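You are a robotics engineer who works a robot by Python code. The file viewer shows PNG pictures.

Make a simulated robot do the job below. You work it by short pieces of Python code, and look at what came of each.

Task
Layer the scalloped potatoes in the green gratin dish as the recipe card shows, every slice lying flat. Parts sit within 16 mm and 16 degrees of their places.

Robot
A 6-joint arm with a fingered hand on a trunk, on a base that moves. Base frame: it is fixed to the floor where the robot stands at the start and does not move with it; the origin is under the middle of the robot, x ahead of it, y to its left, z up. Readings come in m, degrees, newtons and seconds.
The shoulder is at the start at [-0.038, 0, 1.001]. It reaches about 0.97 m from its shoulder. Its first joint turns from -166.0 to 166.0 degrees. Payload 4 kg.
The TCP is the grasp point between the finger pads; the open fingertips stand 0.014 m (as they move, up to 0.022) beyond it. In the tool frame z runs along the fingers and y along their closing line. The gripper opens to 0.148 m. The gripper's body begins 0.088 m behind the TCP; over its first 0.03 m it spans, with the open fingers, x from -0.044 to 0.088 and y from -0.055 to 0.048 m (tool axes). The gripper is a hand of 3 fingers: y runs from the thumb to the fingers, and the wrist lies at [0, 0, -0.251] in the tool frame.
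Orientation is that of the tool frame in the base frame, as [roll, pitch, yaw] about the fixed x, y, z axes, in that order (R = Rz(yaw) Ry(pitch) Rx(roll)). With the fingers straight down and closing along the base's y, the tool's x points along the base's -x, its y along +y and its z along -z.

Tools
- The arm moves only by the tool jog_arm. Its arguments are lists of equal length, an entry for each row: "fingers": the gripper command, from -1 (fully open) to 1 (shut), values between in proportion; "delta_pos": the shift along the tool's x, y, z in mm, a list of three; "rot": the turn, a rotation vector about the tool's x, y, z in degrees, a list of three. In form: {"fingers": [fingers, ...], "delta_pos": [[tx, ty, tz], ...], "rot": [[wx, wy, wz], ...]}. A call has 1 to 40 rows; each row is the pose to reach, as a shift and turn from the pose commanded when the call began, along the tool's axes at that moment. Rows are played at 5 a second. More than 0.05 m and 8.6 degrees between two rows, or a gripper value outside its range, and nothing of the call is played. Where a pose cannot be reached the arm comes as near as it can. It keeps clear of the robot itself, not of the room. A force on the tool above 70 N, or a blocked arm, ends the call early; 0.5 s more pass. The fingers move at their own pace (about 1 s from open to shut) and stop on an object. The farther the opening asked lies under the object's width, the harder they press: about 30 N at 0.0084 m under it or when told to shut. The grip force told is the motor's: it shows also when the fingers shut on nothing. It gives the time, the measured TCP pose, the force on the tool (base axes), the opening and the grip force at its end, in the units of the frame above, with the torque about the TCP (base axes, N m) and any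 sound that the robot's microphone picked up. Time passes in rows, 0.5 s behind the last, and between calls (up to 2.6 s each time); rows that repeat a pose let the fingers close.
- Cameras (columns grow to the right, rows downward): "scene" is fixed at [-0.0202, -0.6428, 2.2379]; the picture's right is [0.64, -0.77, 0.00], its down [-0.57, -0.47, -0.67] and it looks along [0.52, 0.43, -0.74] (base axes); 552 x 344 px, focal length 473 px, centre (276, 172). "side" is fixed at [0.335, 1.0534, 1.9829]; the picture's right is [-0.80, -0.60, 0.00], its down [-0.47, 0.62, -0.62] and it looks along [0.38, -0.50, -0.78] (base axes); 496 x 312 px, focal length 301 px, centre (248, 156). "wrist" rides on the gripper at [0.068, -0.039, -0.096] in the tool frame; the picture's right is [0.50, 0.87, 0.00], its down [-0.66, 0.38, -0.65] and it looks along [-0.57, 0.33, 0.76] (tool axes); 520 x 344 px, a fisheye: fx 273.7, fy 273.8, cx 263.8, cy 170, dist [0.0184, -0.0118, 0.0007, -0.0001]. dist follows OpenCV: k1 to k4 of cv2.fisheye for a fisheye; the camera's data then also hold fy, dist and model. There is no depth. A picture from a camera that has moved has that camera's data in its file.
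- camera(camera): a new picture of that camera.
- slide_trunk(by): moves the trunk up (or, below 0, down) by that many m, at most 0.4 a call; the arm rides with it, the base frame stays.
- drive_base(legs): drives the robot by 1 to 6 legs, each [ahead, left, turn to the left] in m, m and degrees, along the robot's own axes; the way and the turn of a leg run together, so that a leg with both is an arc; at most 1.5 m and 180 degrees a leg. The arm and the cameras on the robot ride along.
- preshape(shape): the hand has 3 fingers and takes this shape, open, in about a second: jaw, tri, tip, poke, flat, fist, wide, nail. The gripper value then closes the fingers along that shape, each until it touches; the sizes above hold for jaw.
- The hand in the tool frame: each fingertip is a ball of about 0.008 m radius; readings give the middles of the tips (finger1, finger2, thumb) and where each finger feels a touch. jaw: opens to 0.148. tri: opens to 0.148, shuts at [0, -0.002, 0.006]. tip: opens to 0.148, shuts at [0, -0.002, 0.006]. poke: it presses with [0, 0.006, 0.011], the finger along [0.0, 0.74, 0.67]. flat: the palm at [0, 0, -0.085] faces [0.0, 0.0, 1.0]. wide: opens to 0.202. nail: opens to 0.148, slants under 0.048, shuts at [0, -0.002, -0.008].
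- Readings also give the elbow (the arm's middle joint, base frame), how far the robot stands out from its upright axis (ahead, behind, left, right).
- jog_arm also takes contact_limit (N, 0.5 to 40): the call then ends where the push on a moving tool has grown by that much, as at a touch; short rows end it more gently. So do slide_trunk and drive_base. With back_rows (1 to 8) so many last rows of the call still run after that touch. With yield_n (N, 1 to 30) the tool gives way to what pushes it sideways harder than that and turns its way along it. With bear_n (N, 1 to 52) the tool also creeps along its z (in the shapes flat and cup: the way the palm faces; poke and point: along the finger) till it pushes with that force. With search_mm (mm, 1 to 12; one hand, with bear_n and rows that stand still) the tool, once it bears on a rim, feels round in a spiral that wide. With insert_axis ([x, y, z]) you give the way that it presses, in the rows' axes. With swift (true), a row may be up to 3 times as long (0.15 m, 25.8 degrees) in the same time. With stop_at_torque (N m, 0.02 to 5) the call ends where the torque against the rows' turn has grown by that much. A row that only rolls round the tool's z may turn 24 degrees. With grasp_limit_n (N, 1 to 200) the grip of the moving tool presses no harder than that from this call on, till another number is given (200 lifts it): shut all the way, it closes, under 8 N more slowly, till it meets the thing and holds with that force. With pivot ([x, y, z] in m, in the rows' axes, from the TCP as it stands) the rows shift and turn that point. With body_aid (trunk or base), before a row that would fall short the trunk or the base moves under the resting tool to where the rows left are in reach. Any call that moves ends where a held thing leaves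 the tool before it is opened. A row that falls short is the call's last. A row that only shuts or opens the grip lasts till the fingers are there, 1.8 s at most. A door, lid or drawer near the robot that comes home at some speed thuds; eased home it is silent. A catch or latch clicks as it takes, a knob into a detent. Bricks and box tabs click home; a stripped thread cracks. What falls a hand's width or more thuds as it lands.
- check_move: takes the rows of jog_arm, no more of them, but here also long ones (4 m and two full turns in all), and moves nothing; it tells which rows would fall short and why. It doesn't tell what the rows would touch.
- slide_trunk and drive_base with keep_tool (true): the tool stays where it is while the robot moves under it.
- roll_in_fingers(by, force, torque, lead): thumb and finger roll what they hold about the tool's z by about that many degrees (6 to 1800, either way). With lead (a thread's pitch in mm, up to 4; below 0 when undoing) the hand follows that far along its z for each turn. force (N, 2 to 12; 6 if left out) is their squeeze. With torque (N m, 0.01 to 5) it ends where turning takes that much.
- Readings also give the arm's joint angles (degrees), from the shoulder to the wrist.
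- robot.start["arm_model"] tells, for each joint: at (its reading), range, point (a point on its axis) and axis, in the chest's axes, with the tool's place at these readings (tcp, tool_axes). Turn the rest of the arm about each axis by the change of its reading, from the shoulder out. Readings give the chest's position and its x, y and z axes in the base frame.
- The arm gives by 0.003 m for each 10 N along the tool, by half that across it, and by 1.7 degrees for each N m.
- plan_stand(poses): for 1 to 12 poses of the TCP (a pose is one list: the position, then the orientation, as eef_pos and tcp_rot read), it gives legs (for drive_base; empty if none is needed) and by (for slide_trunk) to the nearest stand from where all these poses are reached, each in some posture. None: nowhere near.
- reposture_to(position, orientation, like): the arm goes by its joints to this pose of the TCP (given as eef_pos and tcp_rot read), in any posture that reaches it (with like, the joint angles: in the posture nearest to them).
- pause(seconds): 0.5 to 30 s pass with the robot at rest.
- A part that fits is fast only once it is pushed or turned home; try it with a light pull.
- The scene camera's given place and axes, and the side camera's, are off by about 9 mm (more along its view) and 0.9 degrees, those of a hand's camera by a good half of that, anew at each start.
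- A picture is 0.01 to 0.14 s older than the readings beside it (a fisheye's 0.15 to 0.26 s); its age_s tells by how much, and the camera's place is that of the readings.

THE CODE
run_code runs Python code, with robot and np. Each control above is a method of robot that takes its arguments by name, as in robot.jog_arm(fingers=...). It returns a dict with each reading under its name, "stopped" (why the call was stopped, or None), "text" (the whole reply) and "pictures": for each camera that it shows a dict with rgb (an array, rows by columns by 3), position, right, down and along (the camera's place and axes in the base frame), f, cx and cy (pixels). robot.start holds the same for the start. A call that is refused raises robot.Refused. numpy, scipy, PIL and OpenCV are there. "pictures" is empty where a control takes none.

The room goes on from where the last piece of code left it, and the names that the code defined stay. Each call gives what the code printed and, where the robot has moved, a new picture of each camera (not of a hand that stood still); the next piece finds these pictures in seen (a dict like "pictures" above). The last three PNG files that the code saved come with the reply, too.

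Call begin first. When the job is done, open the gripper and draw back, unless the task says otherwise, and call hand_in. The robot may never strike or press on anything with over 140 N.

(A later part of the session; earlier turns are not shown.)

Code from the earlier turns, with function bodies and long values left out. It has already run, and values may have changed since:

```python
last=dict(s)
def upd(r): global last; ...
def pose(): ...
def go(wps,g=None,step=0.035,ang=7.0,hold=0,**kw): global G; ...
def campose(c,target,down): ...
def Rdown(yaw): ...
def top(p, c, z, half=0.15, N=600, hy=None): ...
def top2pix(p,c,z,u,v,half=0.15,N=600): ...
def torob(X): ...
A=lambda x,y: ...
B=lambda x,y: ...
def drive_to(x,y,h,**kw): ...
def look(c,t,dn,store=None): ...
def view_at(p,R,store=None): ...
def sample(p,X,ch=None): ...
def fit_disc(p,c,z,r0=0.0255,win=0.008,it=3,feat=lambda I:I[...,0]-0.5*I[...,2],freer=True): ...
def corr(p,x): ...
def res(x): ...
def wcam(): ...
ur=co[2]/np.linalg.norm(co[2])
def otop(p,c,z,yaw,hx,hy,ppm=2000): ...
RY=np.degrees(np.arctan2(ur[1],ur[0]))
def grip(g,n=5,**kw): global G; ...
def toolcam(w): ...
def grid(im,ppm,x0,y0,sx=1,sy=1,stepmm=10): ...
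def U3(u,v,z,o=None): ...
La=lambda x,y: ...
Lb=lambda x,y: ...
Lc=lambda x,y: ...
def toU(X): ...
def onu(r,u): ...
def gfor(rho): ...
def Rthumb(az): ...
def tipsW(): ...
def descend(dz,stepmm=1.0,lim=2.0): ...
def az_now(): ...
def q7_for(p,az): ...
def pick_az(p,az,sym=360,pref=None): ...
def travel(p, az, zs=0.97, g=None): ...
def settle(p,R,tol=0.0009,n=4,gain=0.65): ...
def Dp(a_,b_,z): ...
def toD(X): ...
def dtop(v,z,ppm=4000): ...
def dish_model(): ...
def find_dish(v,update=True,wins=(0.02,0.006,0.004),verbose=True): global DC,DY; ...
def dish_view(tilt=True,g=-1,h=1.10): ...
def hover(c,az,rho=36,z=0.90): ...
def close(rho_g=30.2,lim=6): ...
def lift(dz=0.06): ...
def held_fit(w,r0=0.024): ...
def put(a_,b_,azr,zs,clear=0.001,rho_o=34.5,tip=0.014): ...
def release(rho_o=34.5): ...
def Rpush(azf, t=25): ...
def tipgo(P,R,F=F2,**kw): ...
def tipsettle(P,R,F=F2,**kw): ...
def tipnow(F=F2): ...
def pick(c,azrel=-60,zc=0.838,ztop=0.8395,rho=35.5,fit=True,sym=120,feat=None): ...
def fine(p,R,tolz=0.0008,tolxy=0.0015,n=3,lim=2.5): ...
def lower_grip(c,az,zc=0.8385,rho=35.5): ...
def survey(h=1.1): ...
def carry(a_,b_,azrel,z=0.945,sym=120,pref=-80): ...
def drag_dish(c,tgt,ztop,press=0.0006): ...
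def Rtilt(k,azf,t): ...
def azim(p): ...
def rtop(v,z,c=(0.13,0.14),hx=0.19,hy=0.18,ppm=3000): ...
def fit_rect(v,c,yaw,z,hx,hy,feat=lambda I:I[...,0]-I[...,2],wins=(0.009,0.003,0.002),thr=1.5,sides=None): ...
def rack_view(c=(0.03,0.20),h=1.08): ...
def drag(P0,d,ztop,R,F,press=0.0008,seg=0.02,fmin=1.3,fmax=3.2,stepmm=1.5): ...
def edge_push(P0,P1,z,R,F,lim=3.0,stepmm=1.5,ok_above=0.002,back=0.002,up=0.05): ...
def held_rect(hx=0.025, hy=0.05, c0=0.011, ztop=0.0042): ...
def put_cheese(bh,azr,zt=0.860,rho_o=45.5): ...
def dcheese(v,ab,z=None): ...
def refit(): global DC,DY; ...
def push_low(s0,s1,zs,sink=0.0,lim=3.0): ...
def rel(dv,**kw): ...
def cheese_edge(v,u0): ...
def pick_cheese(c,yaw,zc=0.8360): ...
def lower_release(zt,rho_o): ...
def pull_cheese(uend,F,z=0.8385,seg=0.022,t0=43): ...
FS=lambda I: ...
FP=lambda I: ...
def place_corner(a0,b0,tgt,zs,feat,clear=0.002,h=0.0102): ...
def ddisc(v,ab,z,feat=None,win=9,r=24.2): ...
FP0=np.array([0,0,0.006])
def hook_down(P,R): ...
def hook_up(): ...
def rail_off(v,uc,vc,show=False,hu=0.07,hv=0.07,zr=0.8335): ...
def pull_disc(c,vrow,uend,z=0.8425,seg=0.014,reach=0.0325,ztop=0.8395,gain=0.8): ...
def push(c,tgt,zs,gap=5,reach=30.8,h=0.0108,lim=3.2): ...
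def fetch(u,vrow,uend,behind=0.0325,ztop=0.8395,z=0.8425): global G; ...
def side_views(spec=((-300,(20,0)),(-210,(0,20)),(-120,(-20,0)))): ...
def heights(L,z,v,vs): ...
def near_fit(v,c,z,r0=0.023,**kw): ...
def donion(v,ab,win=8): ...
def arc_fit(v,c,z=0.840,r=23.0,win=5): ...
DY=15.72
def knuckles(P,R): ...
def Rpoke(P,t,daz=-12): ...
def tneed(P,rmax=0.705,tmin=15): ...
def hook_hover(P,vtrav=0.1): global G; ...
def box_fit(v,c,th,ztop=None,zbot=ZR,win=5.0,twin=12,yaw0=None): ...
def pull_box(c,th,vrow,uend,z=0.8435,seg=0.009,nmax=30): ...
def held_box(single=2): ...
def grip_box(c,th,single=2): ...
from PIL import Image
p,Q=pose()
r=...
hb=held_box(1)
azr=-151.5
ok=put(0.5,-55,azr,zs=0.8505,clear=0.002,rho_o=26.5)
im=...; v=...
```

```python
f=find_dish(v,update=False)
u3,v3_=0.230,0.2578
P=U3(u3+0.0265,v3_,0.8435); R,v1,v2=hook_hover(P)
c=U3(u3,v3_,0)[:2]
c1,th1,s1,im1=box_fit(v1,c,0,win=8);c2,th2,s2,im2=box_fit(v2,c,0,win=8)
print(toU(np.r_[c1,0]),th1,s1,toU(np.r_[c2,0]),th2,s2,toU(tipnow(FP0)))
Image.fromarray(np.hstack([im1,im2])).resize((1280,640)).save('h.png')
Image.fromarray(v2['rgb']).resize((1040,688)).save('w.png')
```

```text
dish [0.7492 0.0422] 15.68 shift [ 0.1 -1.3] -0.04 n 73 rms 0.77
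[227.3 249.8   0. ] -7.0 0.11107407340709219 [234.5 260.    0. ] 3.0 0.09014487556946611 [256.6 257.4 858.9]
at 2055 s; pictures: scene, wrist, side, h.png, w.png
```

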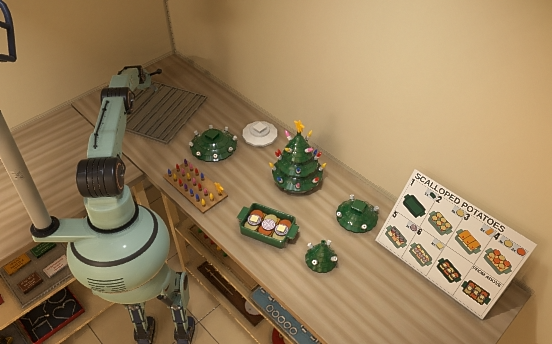

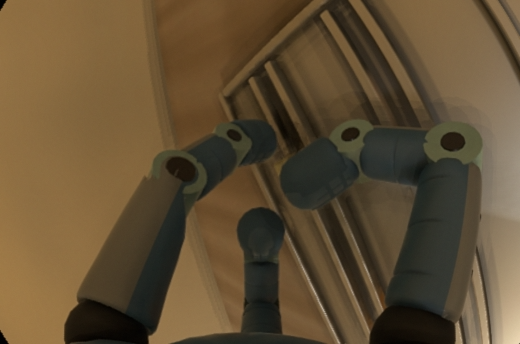

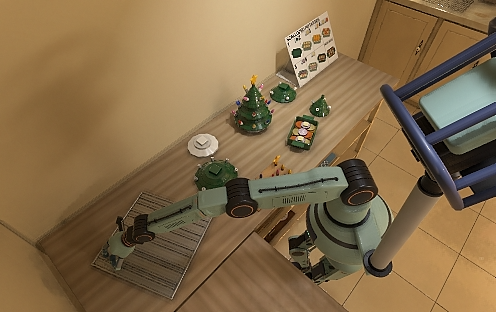

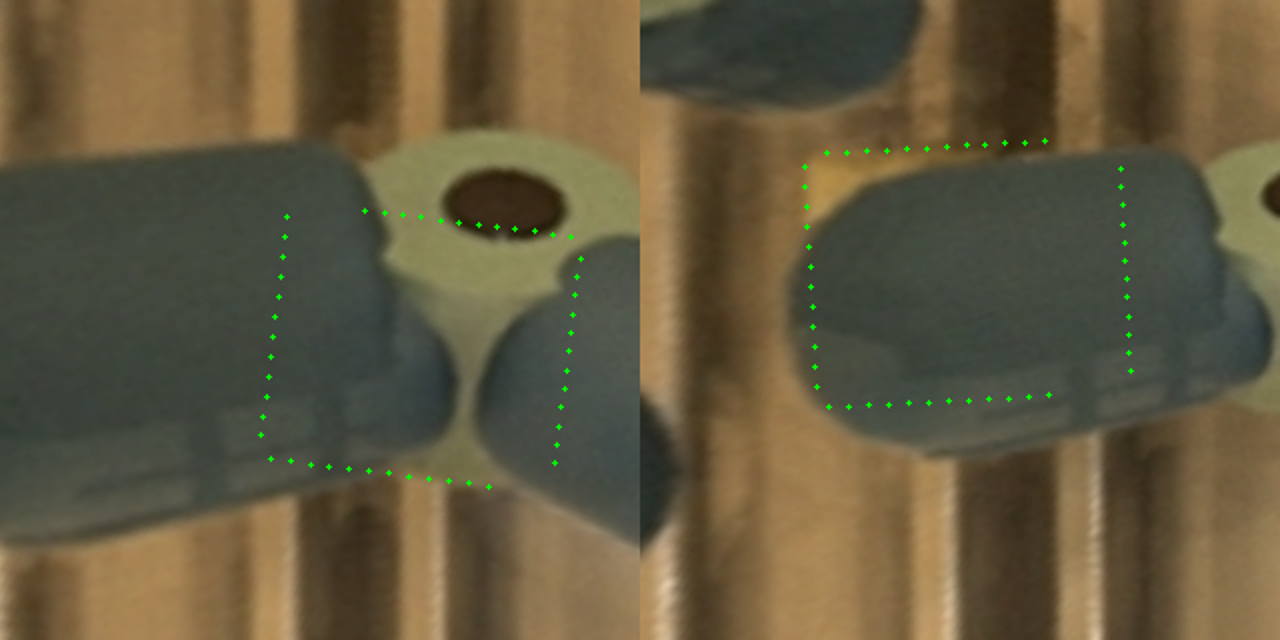

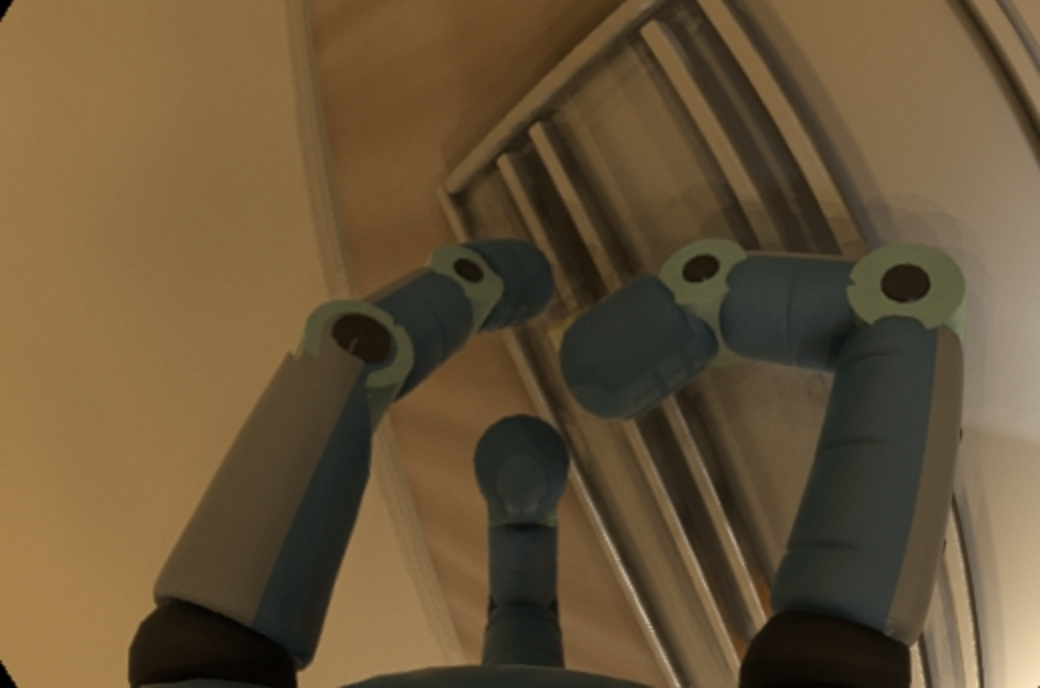

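```python
u3=0.2345
e=hook_down(U3(u3+0.0245,0.2585,0.8435),R);print(e)
upd(robot.pause(seconds=0.5));v=wcam()
c,th,s2,im2=box_fit(v,U3(u3,0.259,0)[:2],0,win=5)
print(toU(np.r_[c,0]),th,s2,toU(tipnow(FP0)),rail_off(v,0.2245,0.215,hv=0.075))
Image.fromarray(im2).resize((640,640)).save('h.png')
Image.fromarray(v['rgb']).resize((1040,688)).save('w.png')
```

```text
down False [259.1 259.6 843. ] None
-0.0004911943461802792
[233.1 258.    0. ] -2.0 0.19979750993418324 [259.2 259.4 843.1] (np.float64(-0.75), np.float64(2.0086124717100557))
at 2059 s; pictures: scene, wrist, side, h.png, w.png
```

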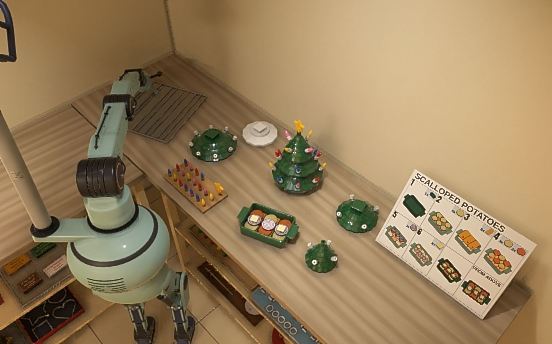

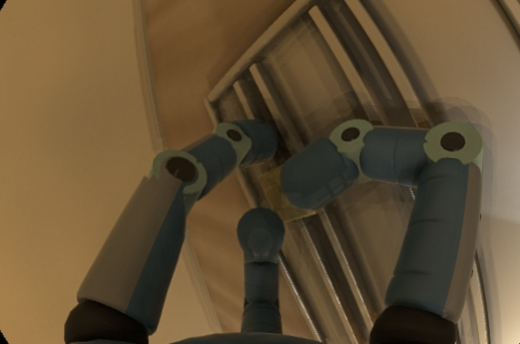

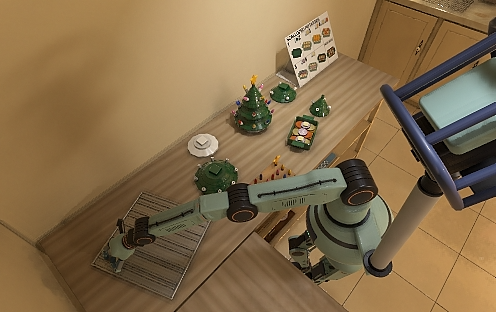

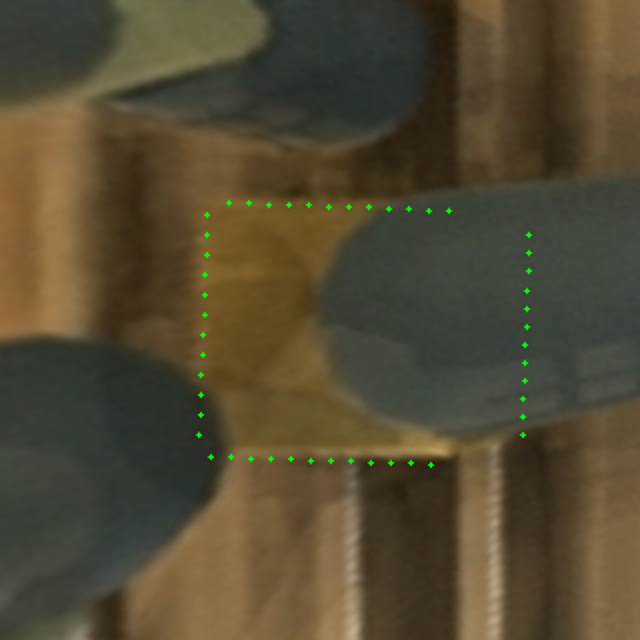

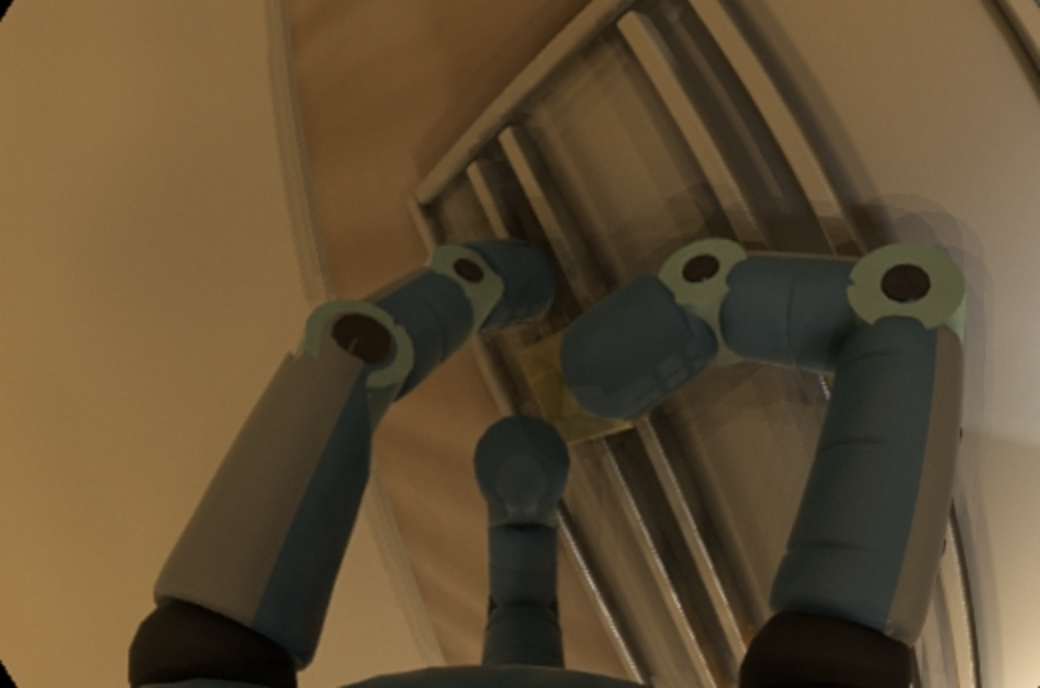

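```python
c,th,ok=pull_box(c,th,v3_,0.015,nmax=11);print(ok)
```

```text
box [233.4 257.9] -1.0 0.2 rail 0.25 2.0 e -0.2 tip [259.  259.4 843. ]
box [224.1 256.6] -1.0 0.18 rail -0.25 2.0 e -0.9 tip [245.3 256.9 843. ]
box [216.2 258.7] -1.0 0.13 rail 0.5 2.0 e 0.4 tip [236.4 256.9 844.9]
box [206.4 260.1] -1.0 0.18 rail 0.75 2.0 e 1.6 tip [229.2 259.1 842.1]
box [195.7 260.8] 2.0 0.15 rail 2.0 2.0 e 1.0 tip [218.3 262.9 844.6]
box [185.1 261.8] -8.0 0.14 rail 3.0 1.9 e 1.0 tip [207.4 258.2 843.8]
box [173.  260.9] 2.0 0.15 rail 2.0 2.0 e 1.1 tip [197.1 263.  842.7]
box [165.  261.2] 1.0 0.15 rail 2.25 2.0 e 1.2 tip [185.5 262.8 842. ]
box [154.7 261.2] -2.0 0.14 rail 2.75 2.1 e 0.7 tip [175.5 259.3 844.1]
box [142.8 258.8] 5.0 0.15 rail 1.5 2.0 e -0.5 tip [167.5 261.5 844.2]
box [132.2 261.3] -4.0 0.14 rail 2.5 2.3 e 1.0 tip [156.5 259.1 844. ]
False
at 2102 s; pictures: scene, wrist, side, b.png
```

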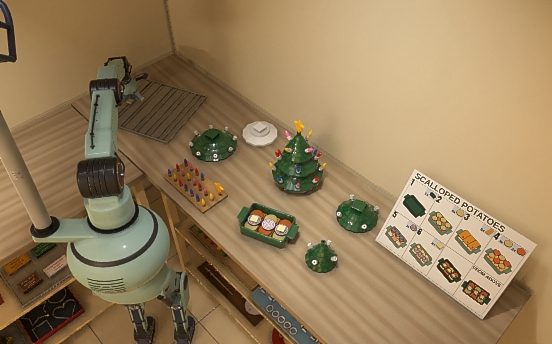

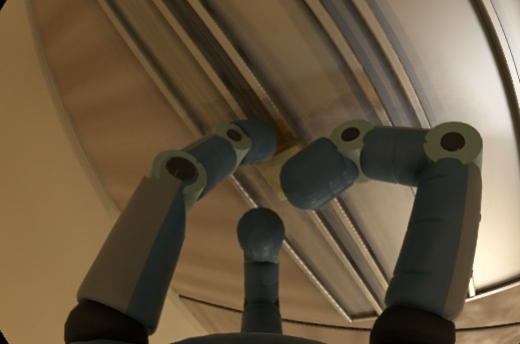

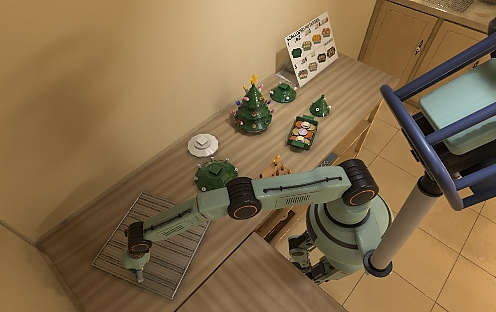

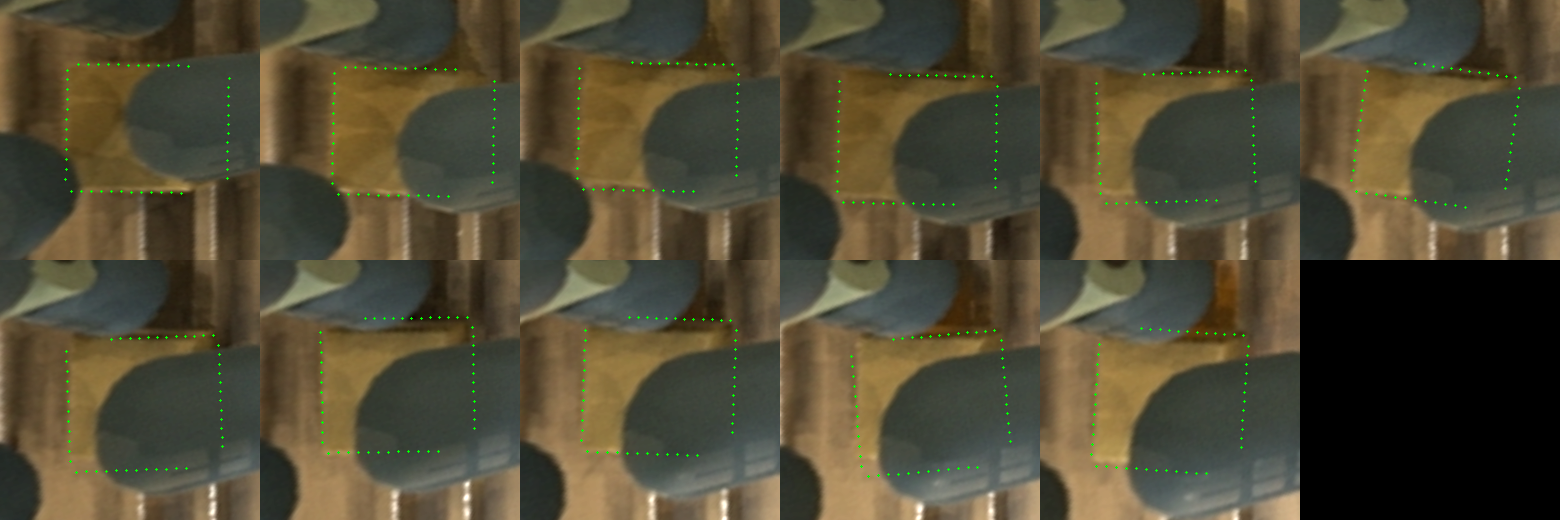

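```python
c,th,ok=pull_box(c,th,v3_-0.001,0.021,nmax=14);print(ok)
```

```text
box [122.1 261. ] -1.0 0.14 rail 3.0 2.2 e 1.2 tip [143.8 261.8 843.4]
box [111.9 260.6] 0.0 0.13 rail 2.75 2.3 e 1.1 tip [132.4 261.4 844. ]
box [101.4 259. ] -1.0 0.16 rail 1.5 2.2 e 0.7 tip [124.3 260.2 841.6]
box [ 94.1 260.5] 0.0 0.15 rail 3.25 2.2 e 0.5 tip [113.6 259.7 845.3]
box [ 83.4 262.2] -1.0 0.17 rail 4.0 2.1 e 1.4 tip [105.6 259.6 842.4]
box [ 73.5 260.1] 5.0 0.15 rail 3.0 2.2 e 0.3 tip [ 95.9 264.6 844.6]
box [ 62.1 260.5] 0.0 0.14 rail 3.0 2.1 e 0.7 tip [ 84.9 259.9 844.2]
box [ 52.5 260.4] -1.0 0.15 rail 2.5 2.1 e 1.1 tip [ 74.4 259.5 843.6]
box [ 41.2 262.4] -4.0 0.17 rail 3.75 2.2 e 1.8 tip [ 64.5 261.1 843.4]
box [ 31.3 261.7] 0.0 0.16 rail 3.0 2.2 e 1.9 tip [ 53.9 263.1 842.8]
box [ 21.5 261.3] 1.0 0.18 rail 3.75 2.2 e 0.8 tip [ 42.2 262.  842.8]
True
at 2137 s; pictures: scene, wrist, side, b.png
```

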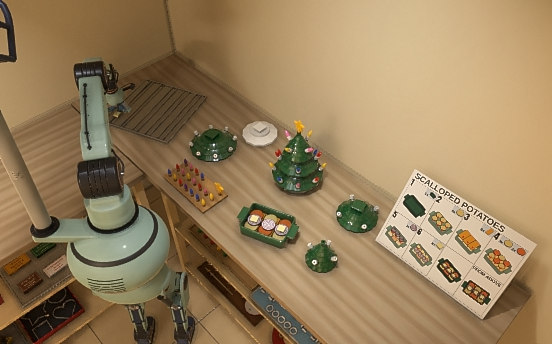

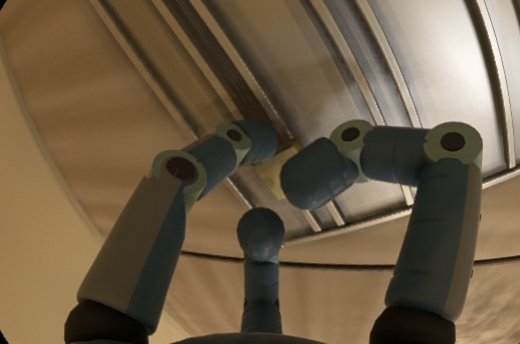

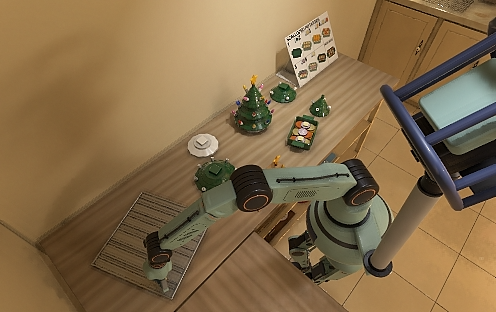

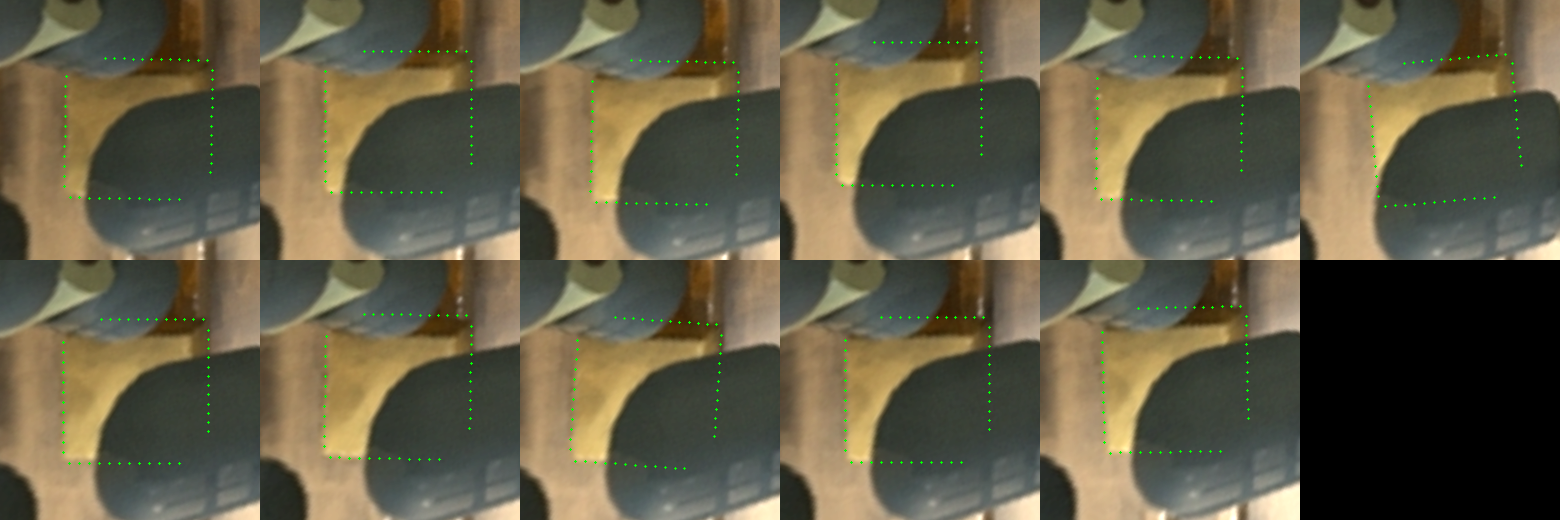

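```python
hook_up(); upd(robot.preshape(shape='tri')); G=-1
az=pick_az(c,RY-120,360,pref=-20); v=hover(c-ur*0.003,az,rho=27,z=0.89)
c,th,sc_,im=box_fit(v,c,0)
print(toU(np.r_[c,0]),th,sc_,last['joint angles'],toU(pose()[0]),toU(v['position']))
print(rail_off(v,0.03,0.215,hv=0.075))
Image.fromarray(im).resize((640,640)).save('h.png')
Image.fromarray(v['rgb']).resize((1040,688)).save('w.png')
vA=v
im=rtop(v,0.8335,c=(0.03,0.26),hx=0.06,hy=0.06,ppm=7000)
(im if hasattr(im,'save') else Image.fromarray(im)).save('d.png')
```

```text
[ 20.8 261.9   0. ] 3.0 0.4585249038504105 [-15.9, 63.6, 0.0, 45.3, -2.0, 65.5, -19.9] [ 15.6 264.6 890.3] [-60.9 265.6 988.1]
(np.float64(3.5), np.float64(1.7929184014141137))
at 2146 s; pictures: scene, wrist, side, h.png, w.png, d.png
```

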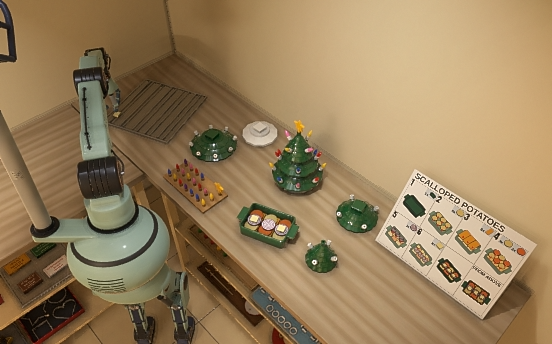

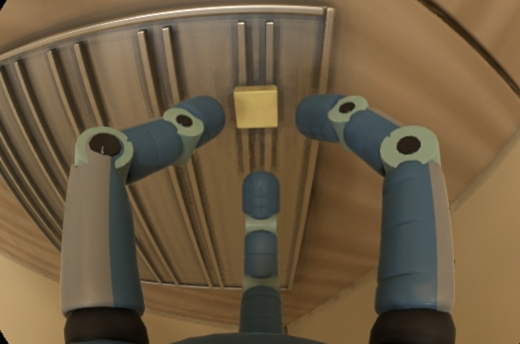

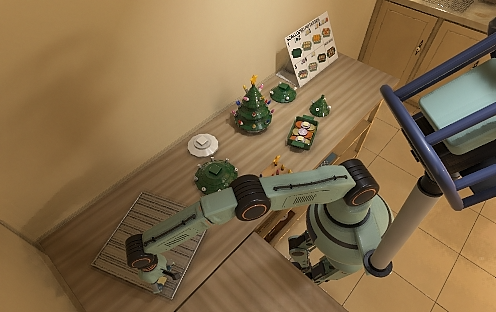

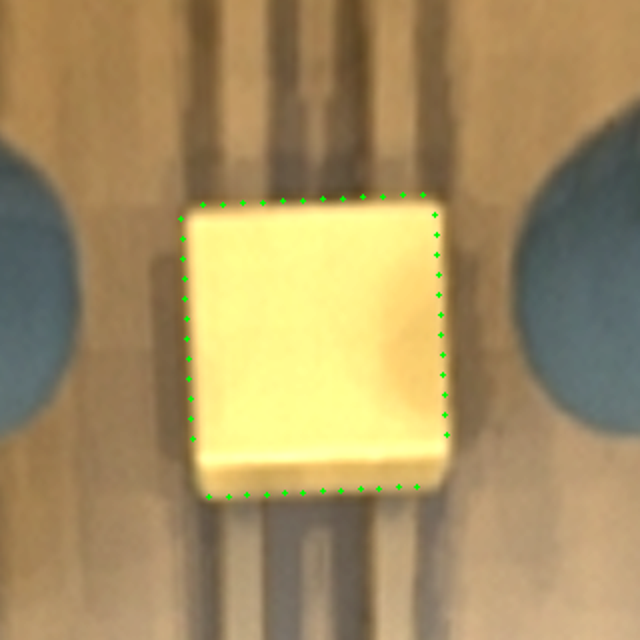

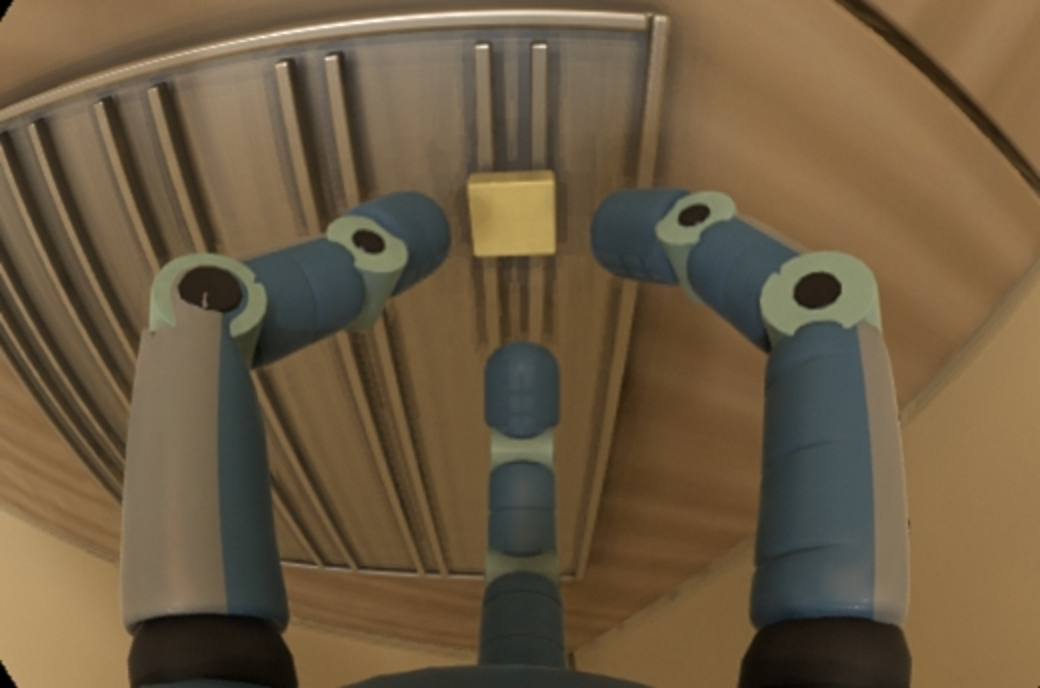

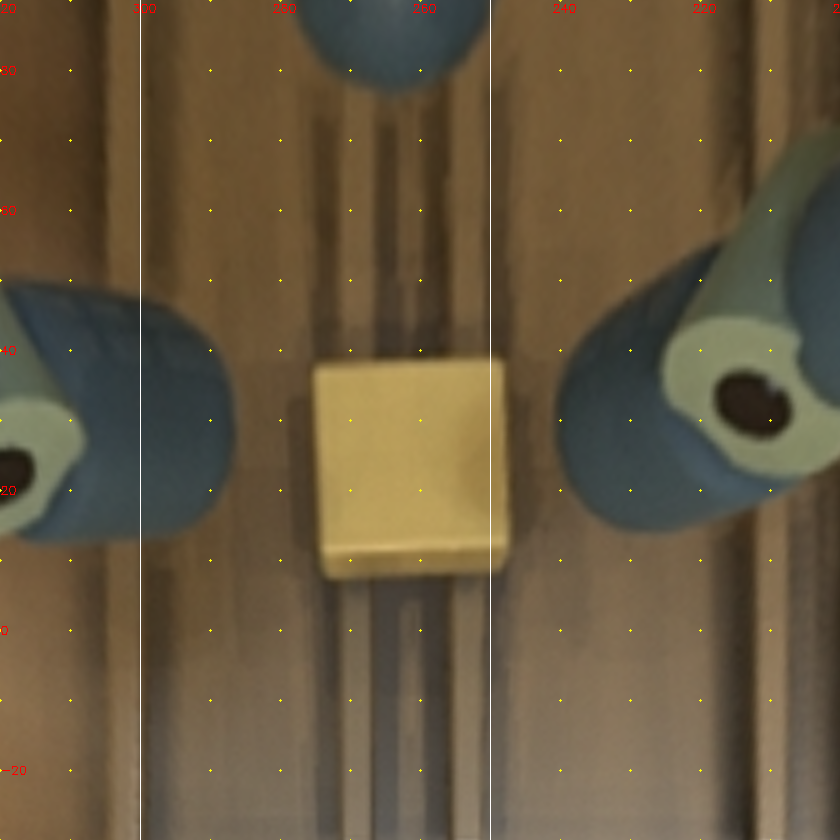

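```python
c=U3(0.0208,0.2614,0)[:2]
hb=grip_box(c,1.5,single=2)
Image.fromarray(hb[3]).resize((640,640)).save('h.png')
Image.fromarray(wcam()['rgb']).resize((1040,688)).save('w.png')
```

```text
down [-0.3  0.2  0.3] True [1.4 0.4 2.5] [None, [-0.021, 0.017, 0.0151], None]
Traceback (most recent call last):
  File "code124", line 2, in <module>
    hb=grip_box(c,1.5,single=2)
  File "code101", line 11, in grip_box
    if pose()[0][2]-0.006>0.8422: raise RuntimeError('too high')
                                  ^^^^^^^^^^^^^^^^^^^^^^^^^^^^^^
RuntimeError: too high
at 2152 s; pictures: scene, wrist, side
```

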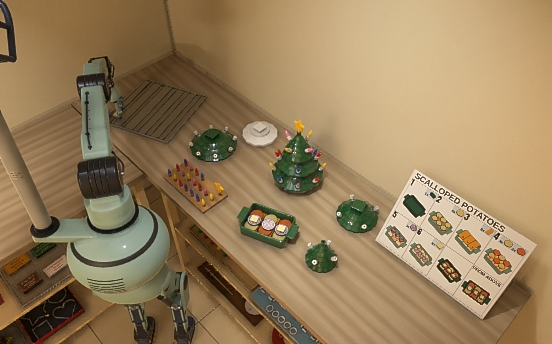

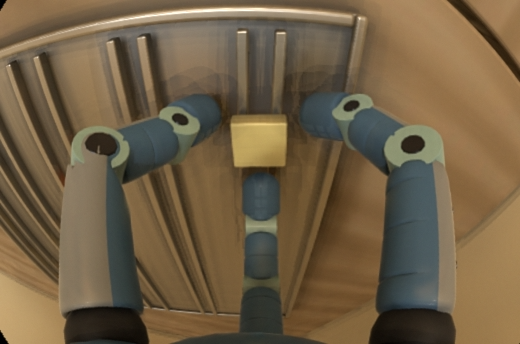

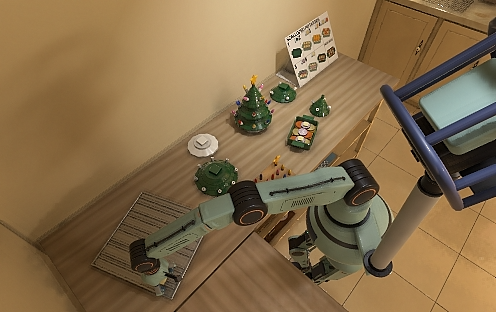

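```python
p,Q=pose();print(toU(p),last['tcp_rot'],last.get('touch'),last['contact_force'])
print('touch at',toU(p+Q.apply(last['touch'][1])))
for t in last['fingertips']: print(t,toU(p+Q.apply(t)))
rel([0,0,0.002],step=0.002,hold=1);upd(robot.pause(seconds=0.5))
p,Q=pose();print(toU(p),last['tcp_rot'],last.get('touch'))
for t in last['fingertips']: print(t,toU(p+Q.apply(t)))
v=wcam();cb,thb,sb,imb=box_fit(v,c,2);print(toU(np.r_[cb,0]),thb,sb)
im=rtop(v,0.8335,c=(0.03,0.26),hx=0.06,hy=0.06,ppm=7000)
(im if hasattr(im,'save') else Image.fromarray(im)).save('d.png')
```

```text
[ 19.3 261.3 848.5] [179.9, 0.1, 167.9] [None, [-0.021, 0.017, 0.0151], None] [-0.6, 0.6, 1.6]
touch at [ 45.9 266.2 833.5]
[0.0252, 0.0153, 0.0057] [  4.5 286.7 842.8]
[-0.0242, 0.0142, 0.006] [ 47.3 262.2 842.6]
[0.0005, -0.0288, 0.0064] [  5.1 236.2 842. ]
[ 20.  260.9 850.8] [-180.0, 0.0, 167.9] None
[0.0252, 0.0153, 0.0057] [  5.2 286.4 845.1]
[-0.0249, 0.0143, 0.0064] [ 48.7 261.6 844.4]
[0.0005, -0.0288, 0.0064] [  5.8 235.9 844.4]
[ 21.1 260.7   0. ] 2.0 0.5403347981843435
at 2153 s; pictures: scene, wrist, side, d.png
```

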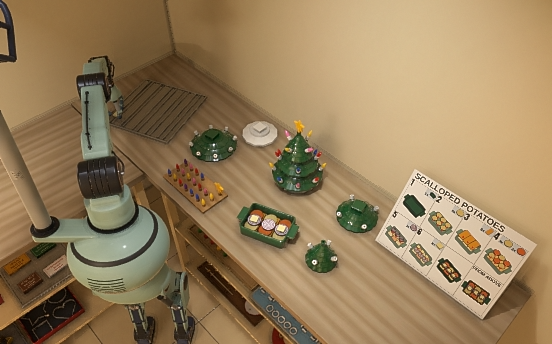

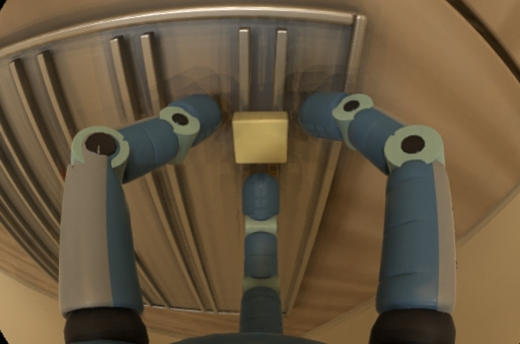

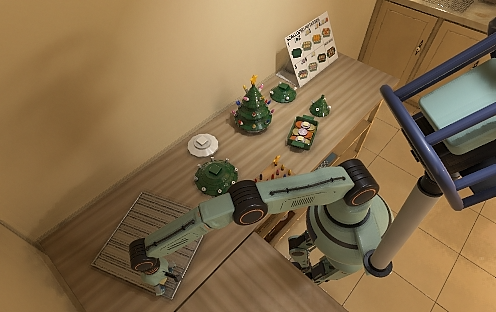

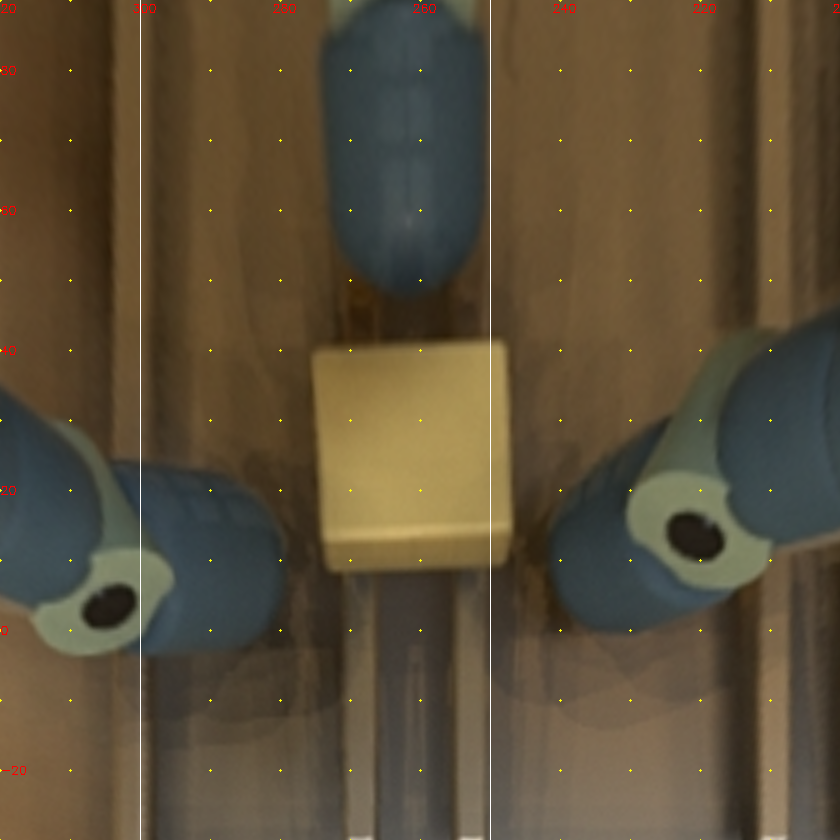

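```python
R=Rthumb(pick_az(c,RY+1.0-120,360))
P=U3(0.0182,0.2602,0.8465)
print(settle(P+[0,0,0.005],R,tol=0.0007))
r=go([(P,R)],step=0.0007,contact_limit=2.2)
p,Q=pose();print(bool(r['stopped']),toU(p),r.get('touch'),r['contact_force'])
for t in last['fingertips']: print(t,toU(p+Q.apply(t)))
```

```text
[0.  0.  0.4]
False [ 18.4 261.3 845.3] None [0.5, 0.4, 0.0]
[0.0252, 0.0153, 0.0057] [  3.8 286.9 839.4]
[-0.0236, 0.0137, 0.0053] [ 45.7 261.8 840.1]
[0.0005, -0.0288, 0.0064] [  4.  236.3 838.9]
at 2157 s; pictures: scene, wrist, side
```

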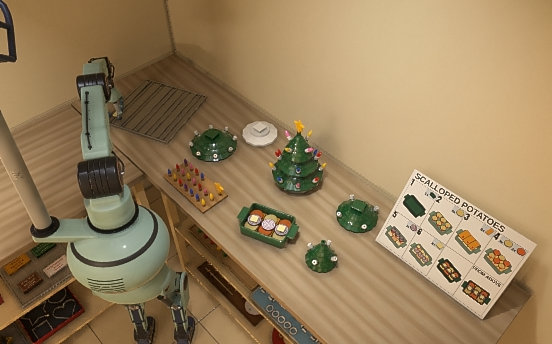

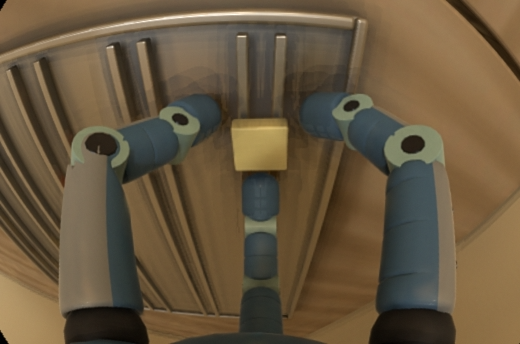

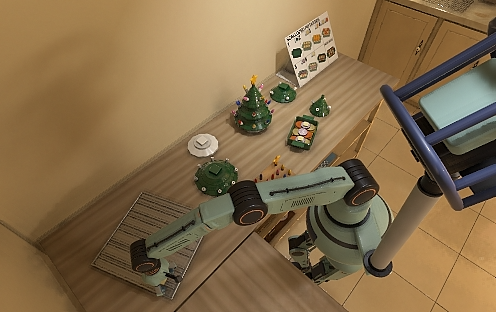

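```python
close(rho_g=21.5,lim=4)
print(last['fingertips'])
if last['grip_force']>2:
    r=lift(0.04)
    hb=held_box(2)
    Image.fromarray(hb[3]).resize((640,640)).save('h.png')
Image.fromarray(wcam()['rgb']).resize((1040,688)).save('w.png')
```

```text
closed 0.0296 4.0 [[0.0148, 0.007, 0.0059], [-0.0137, 0.0079, 0.0057], [0.0022, -0.0157, 0.0067]] [0.03, -0.19, 0.19] [0.7875, 0.9778, 0.8455]
[[0.0197, 0.0118, 0.0055], [-0.0193, 0.0109, 0.0052], [0.0002, -0.0211, 0.0056]]
lifted None None 0.0296 4.3 [[0.0145, 0.007, 0.006], [-0.0137, 0.0082, 0.0047], [0.0018, -0.0159, 0.0063]]
held [ 3.  -0.7] 0.0 0.39
at 2160 s; pictures: scene, wrist, side, h.png, w.png
```

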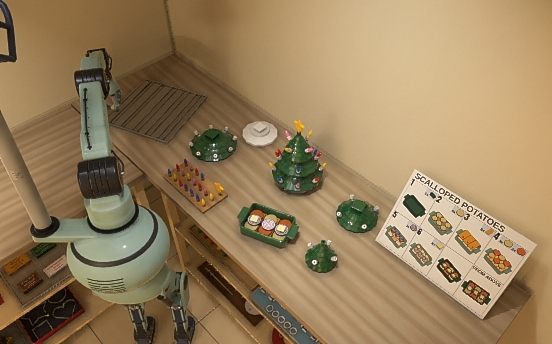

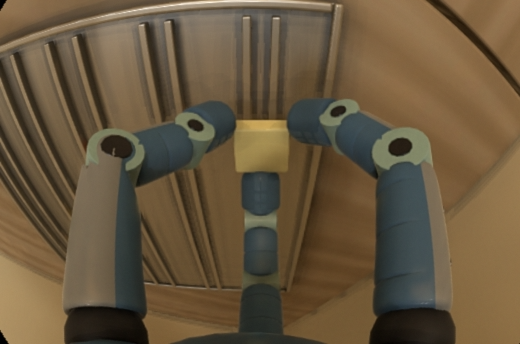

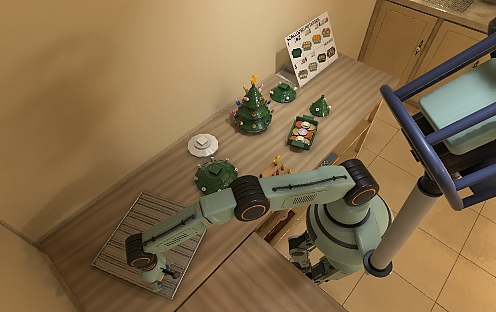

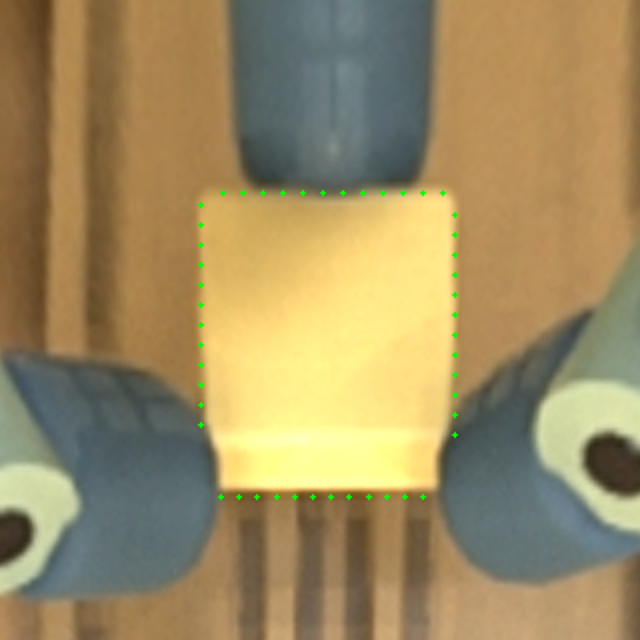

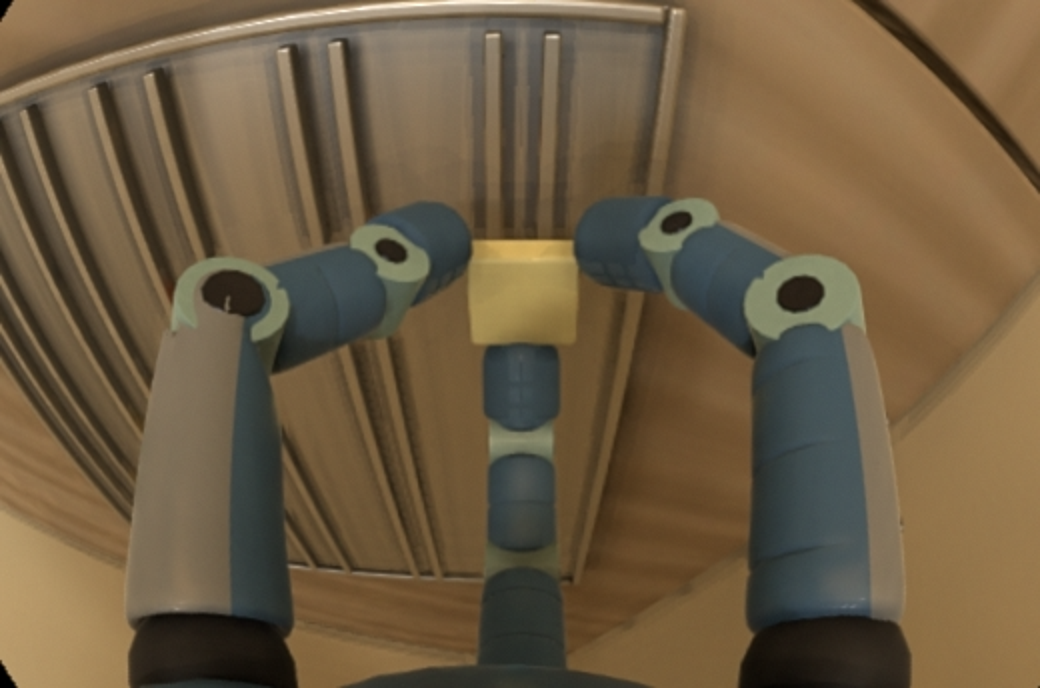

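```python
azr,v=carry(-2.3,-1.5,-120,sym=360)
print(azr,last['joint angles'],toD(pose()[0]))
hb=held_box(2)
Image.fromarray(v['rgb']).resize((1040,688)).save('w.png')
im=dtop(v,0.8505)
(im if hasattr(im,'save') else Image.fromarray(im)).save('d.png')
```

```text
dish [0.7503 0.0437] 15.87 shift [ 1.5 -0.1] 0.15 n 74 rms 0.58
carry 0.0291 3.9
-120.0 [85.4, 36.9, 0.0, 100.8, 8.0, 42.6, -127.6] [ 2.403  -3.2735]
held [3.3 0.3] 2.0 0.17
at 2168 s; pictures: scene, wrist, side, w.png, d.png
```

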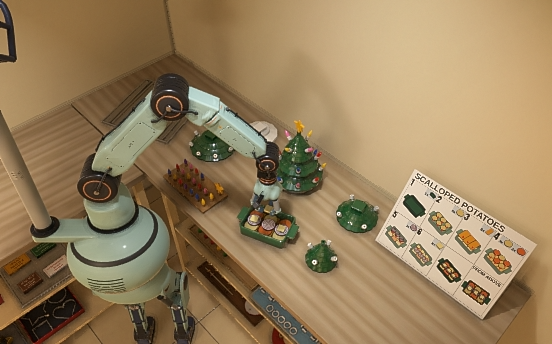

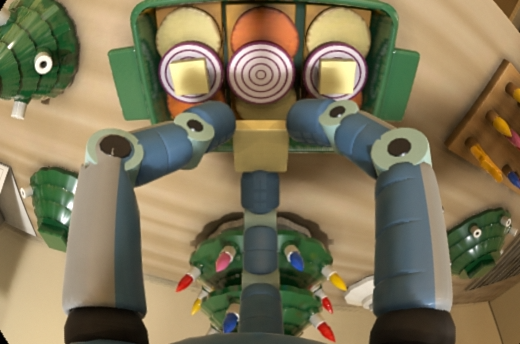

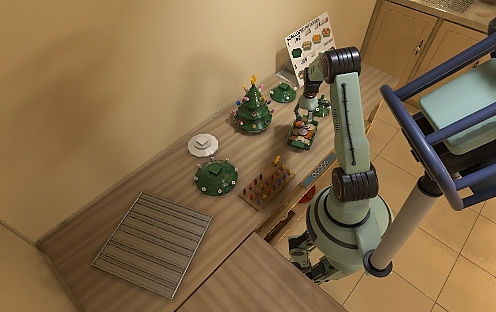

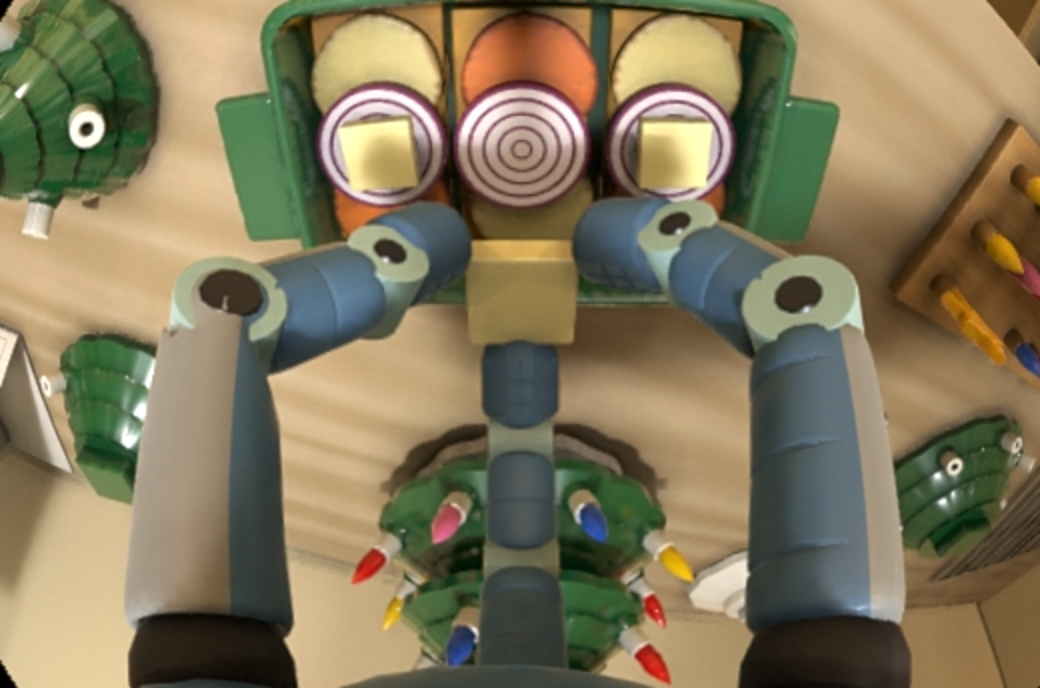

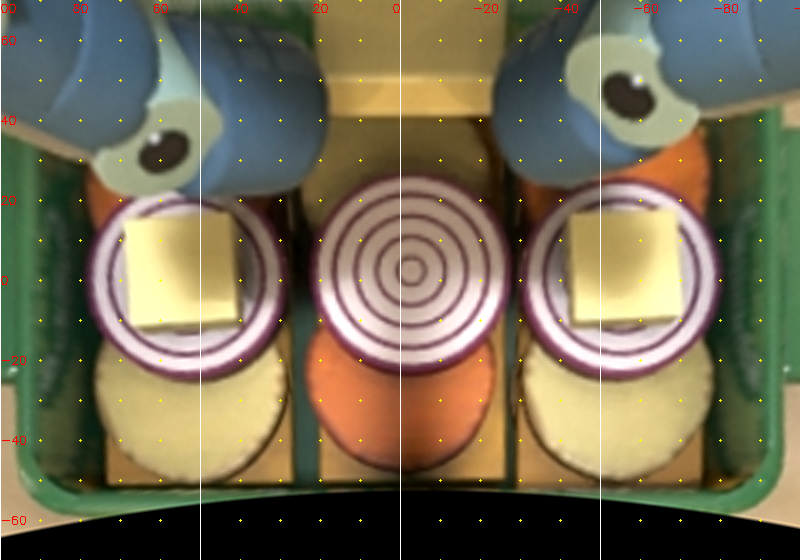

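```python
ok=put(-1.8,-1.5,azr,zs=0.8505,clear=0.0015,rho_o=26.5)
print(ok)
if ok:
    upd(robot.pause(seconds=0.5));v=wcam()
    c,th,sc_,im=box_fit(v,Dp(0,-1,0)[:2],0,ztop=0.859,zbot=0.8505,yaw0=DY)
    print(toD(c),th,sc_)
    Image.fromarray(v['rgb']).resize((1040,688)).save('w.png')
    Image.fromarray(im).resize((640,640)).save('h.png')
```

```text
put [-0.4  0.4  0.3] True [-0.7 -1.9] 0.0011 [[0.0157, 0.0068, 0.007], [-0.0144, 0.0085, 0.0053], [0.0026, -0.0172, 0.0055]]
open 0.0373 [None, [-0.0195, 0.0134, 0.0145], None] [0.07, 0.01, 0.36]
True
[ 2.26 -1.71] -1.0 0.6989681638579147
at 2178 s; pictures: scene, wrist, side, w.png, h.png
```

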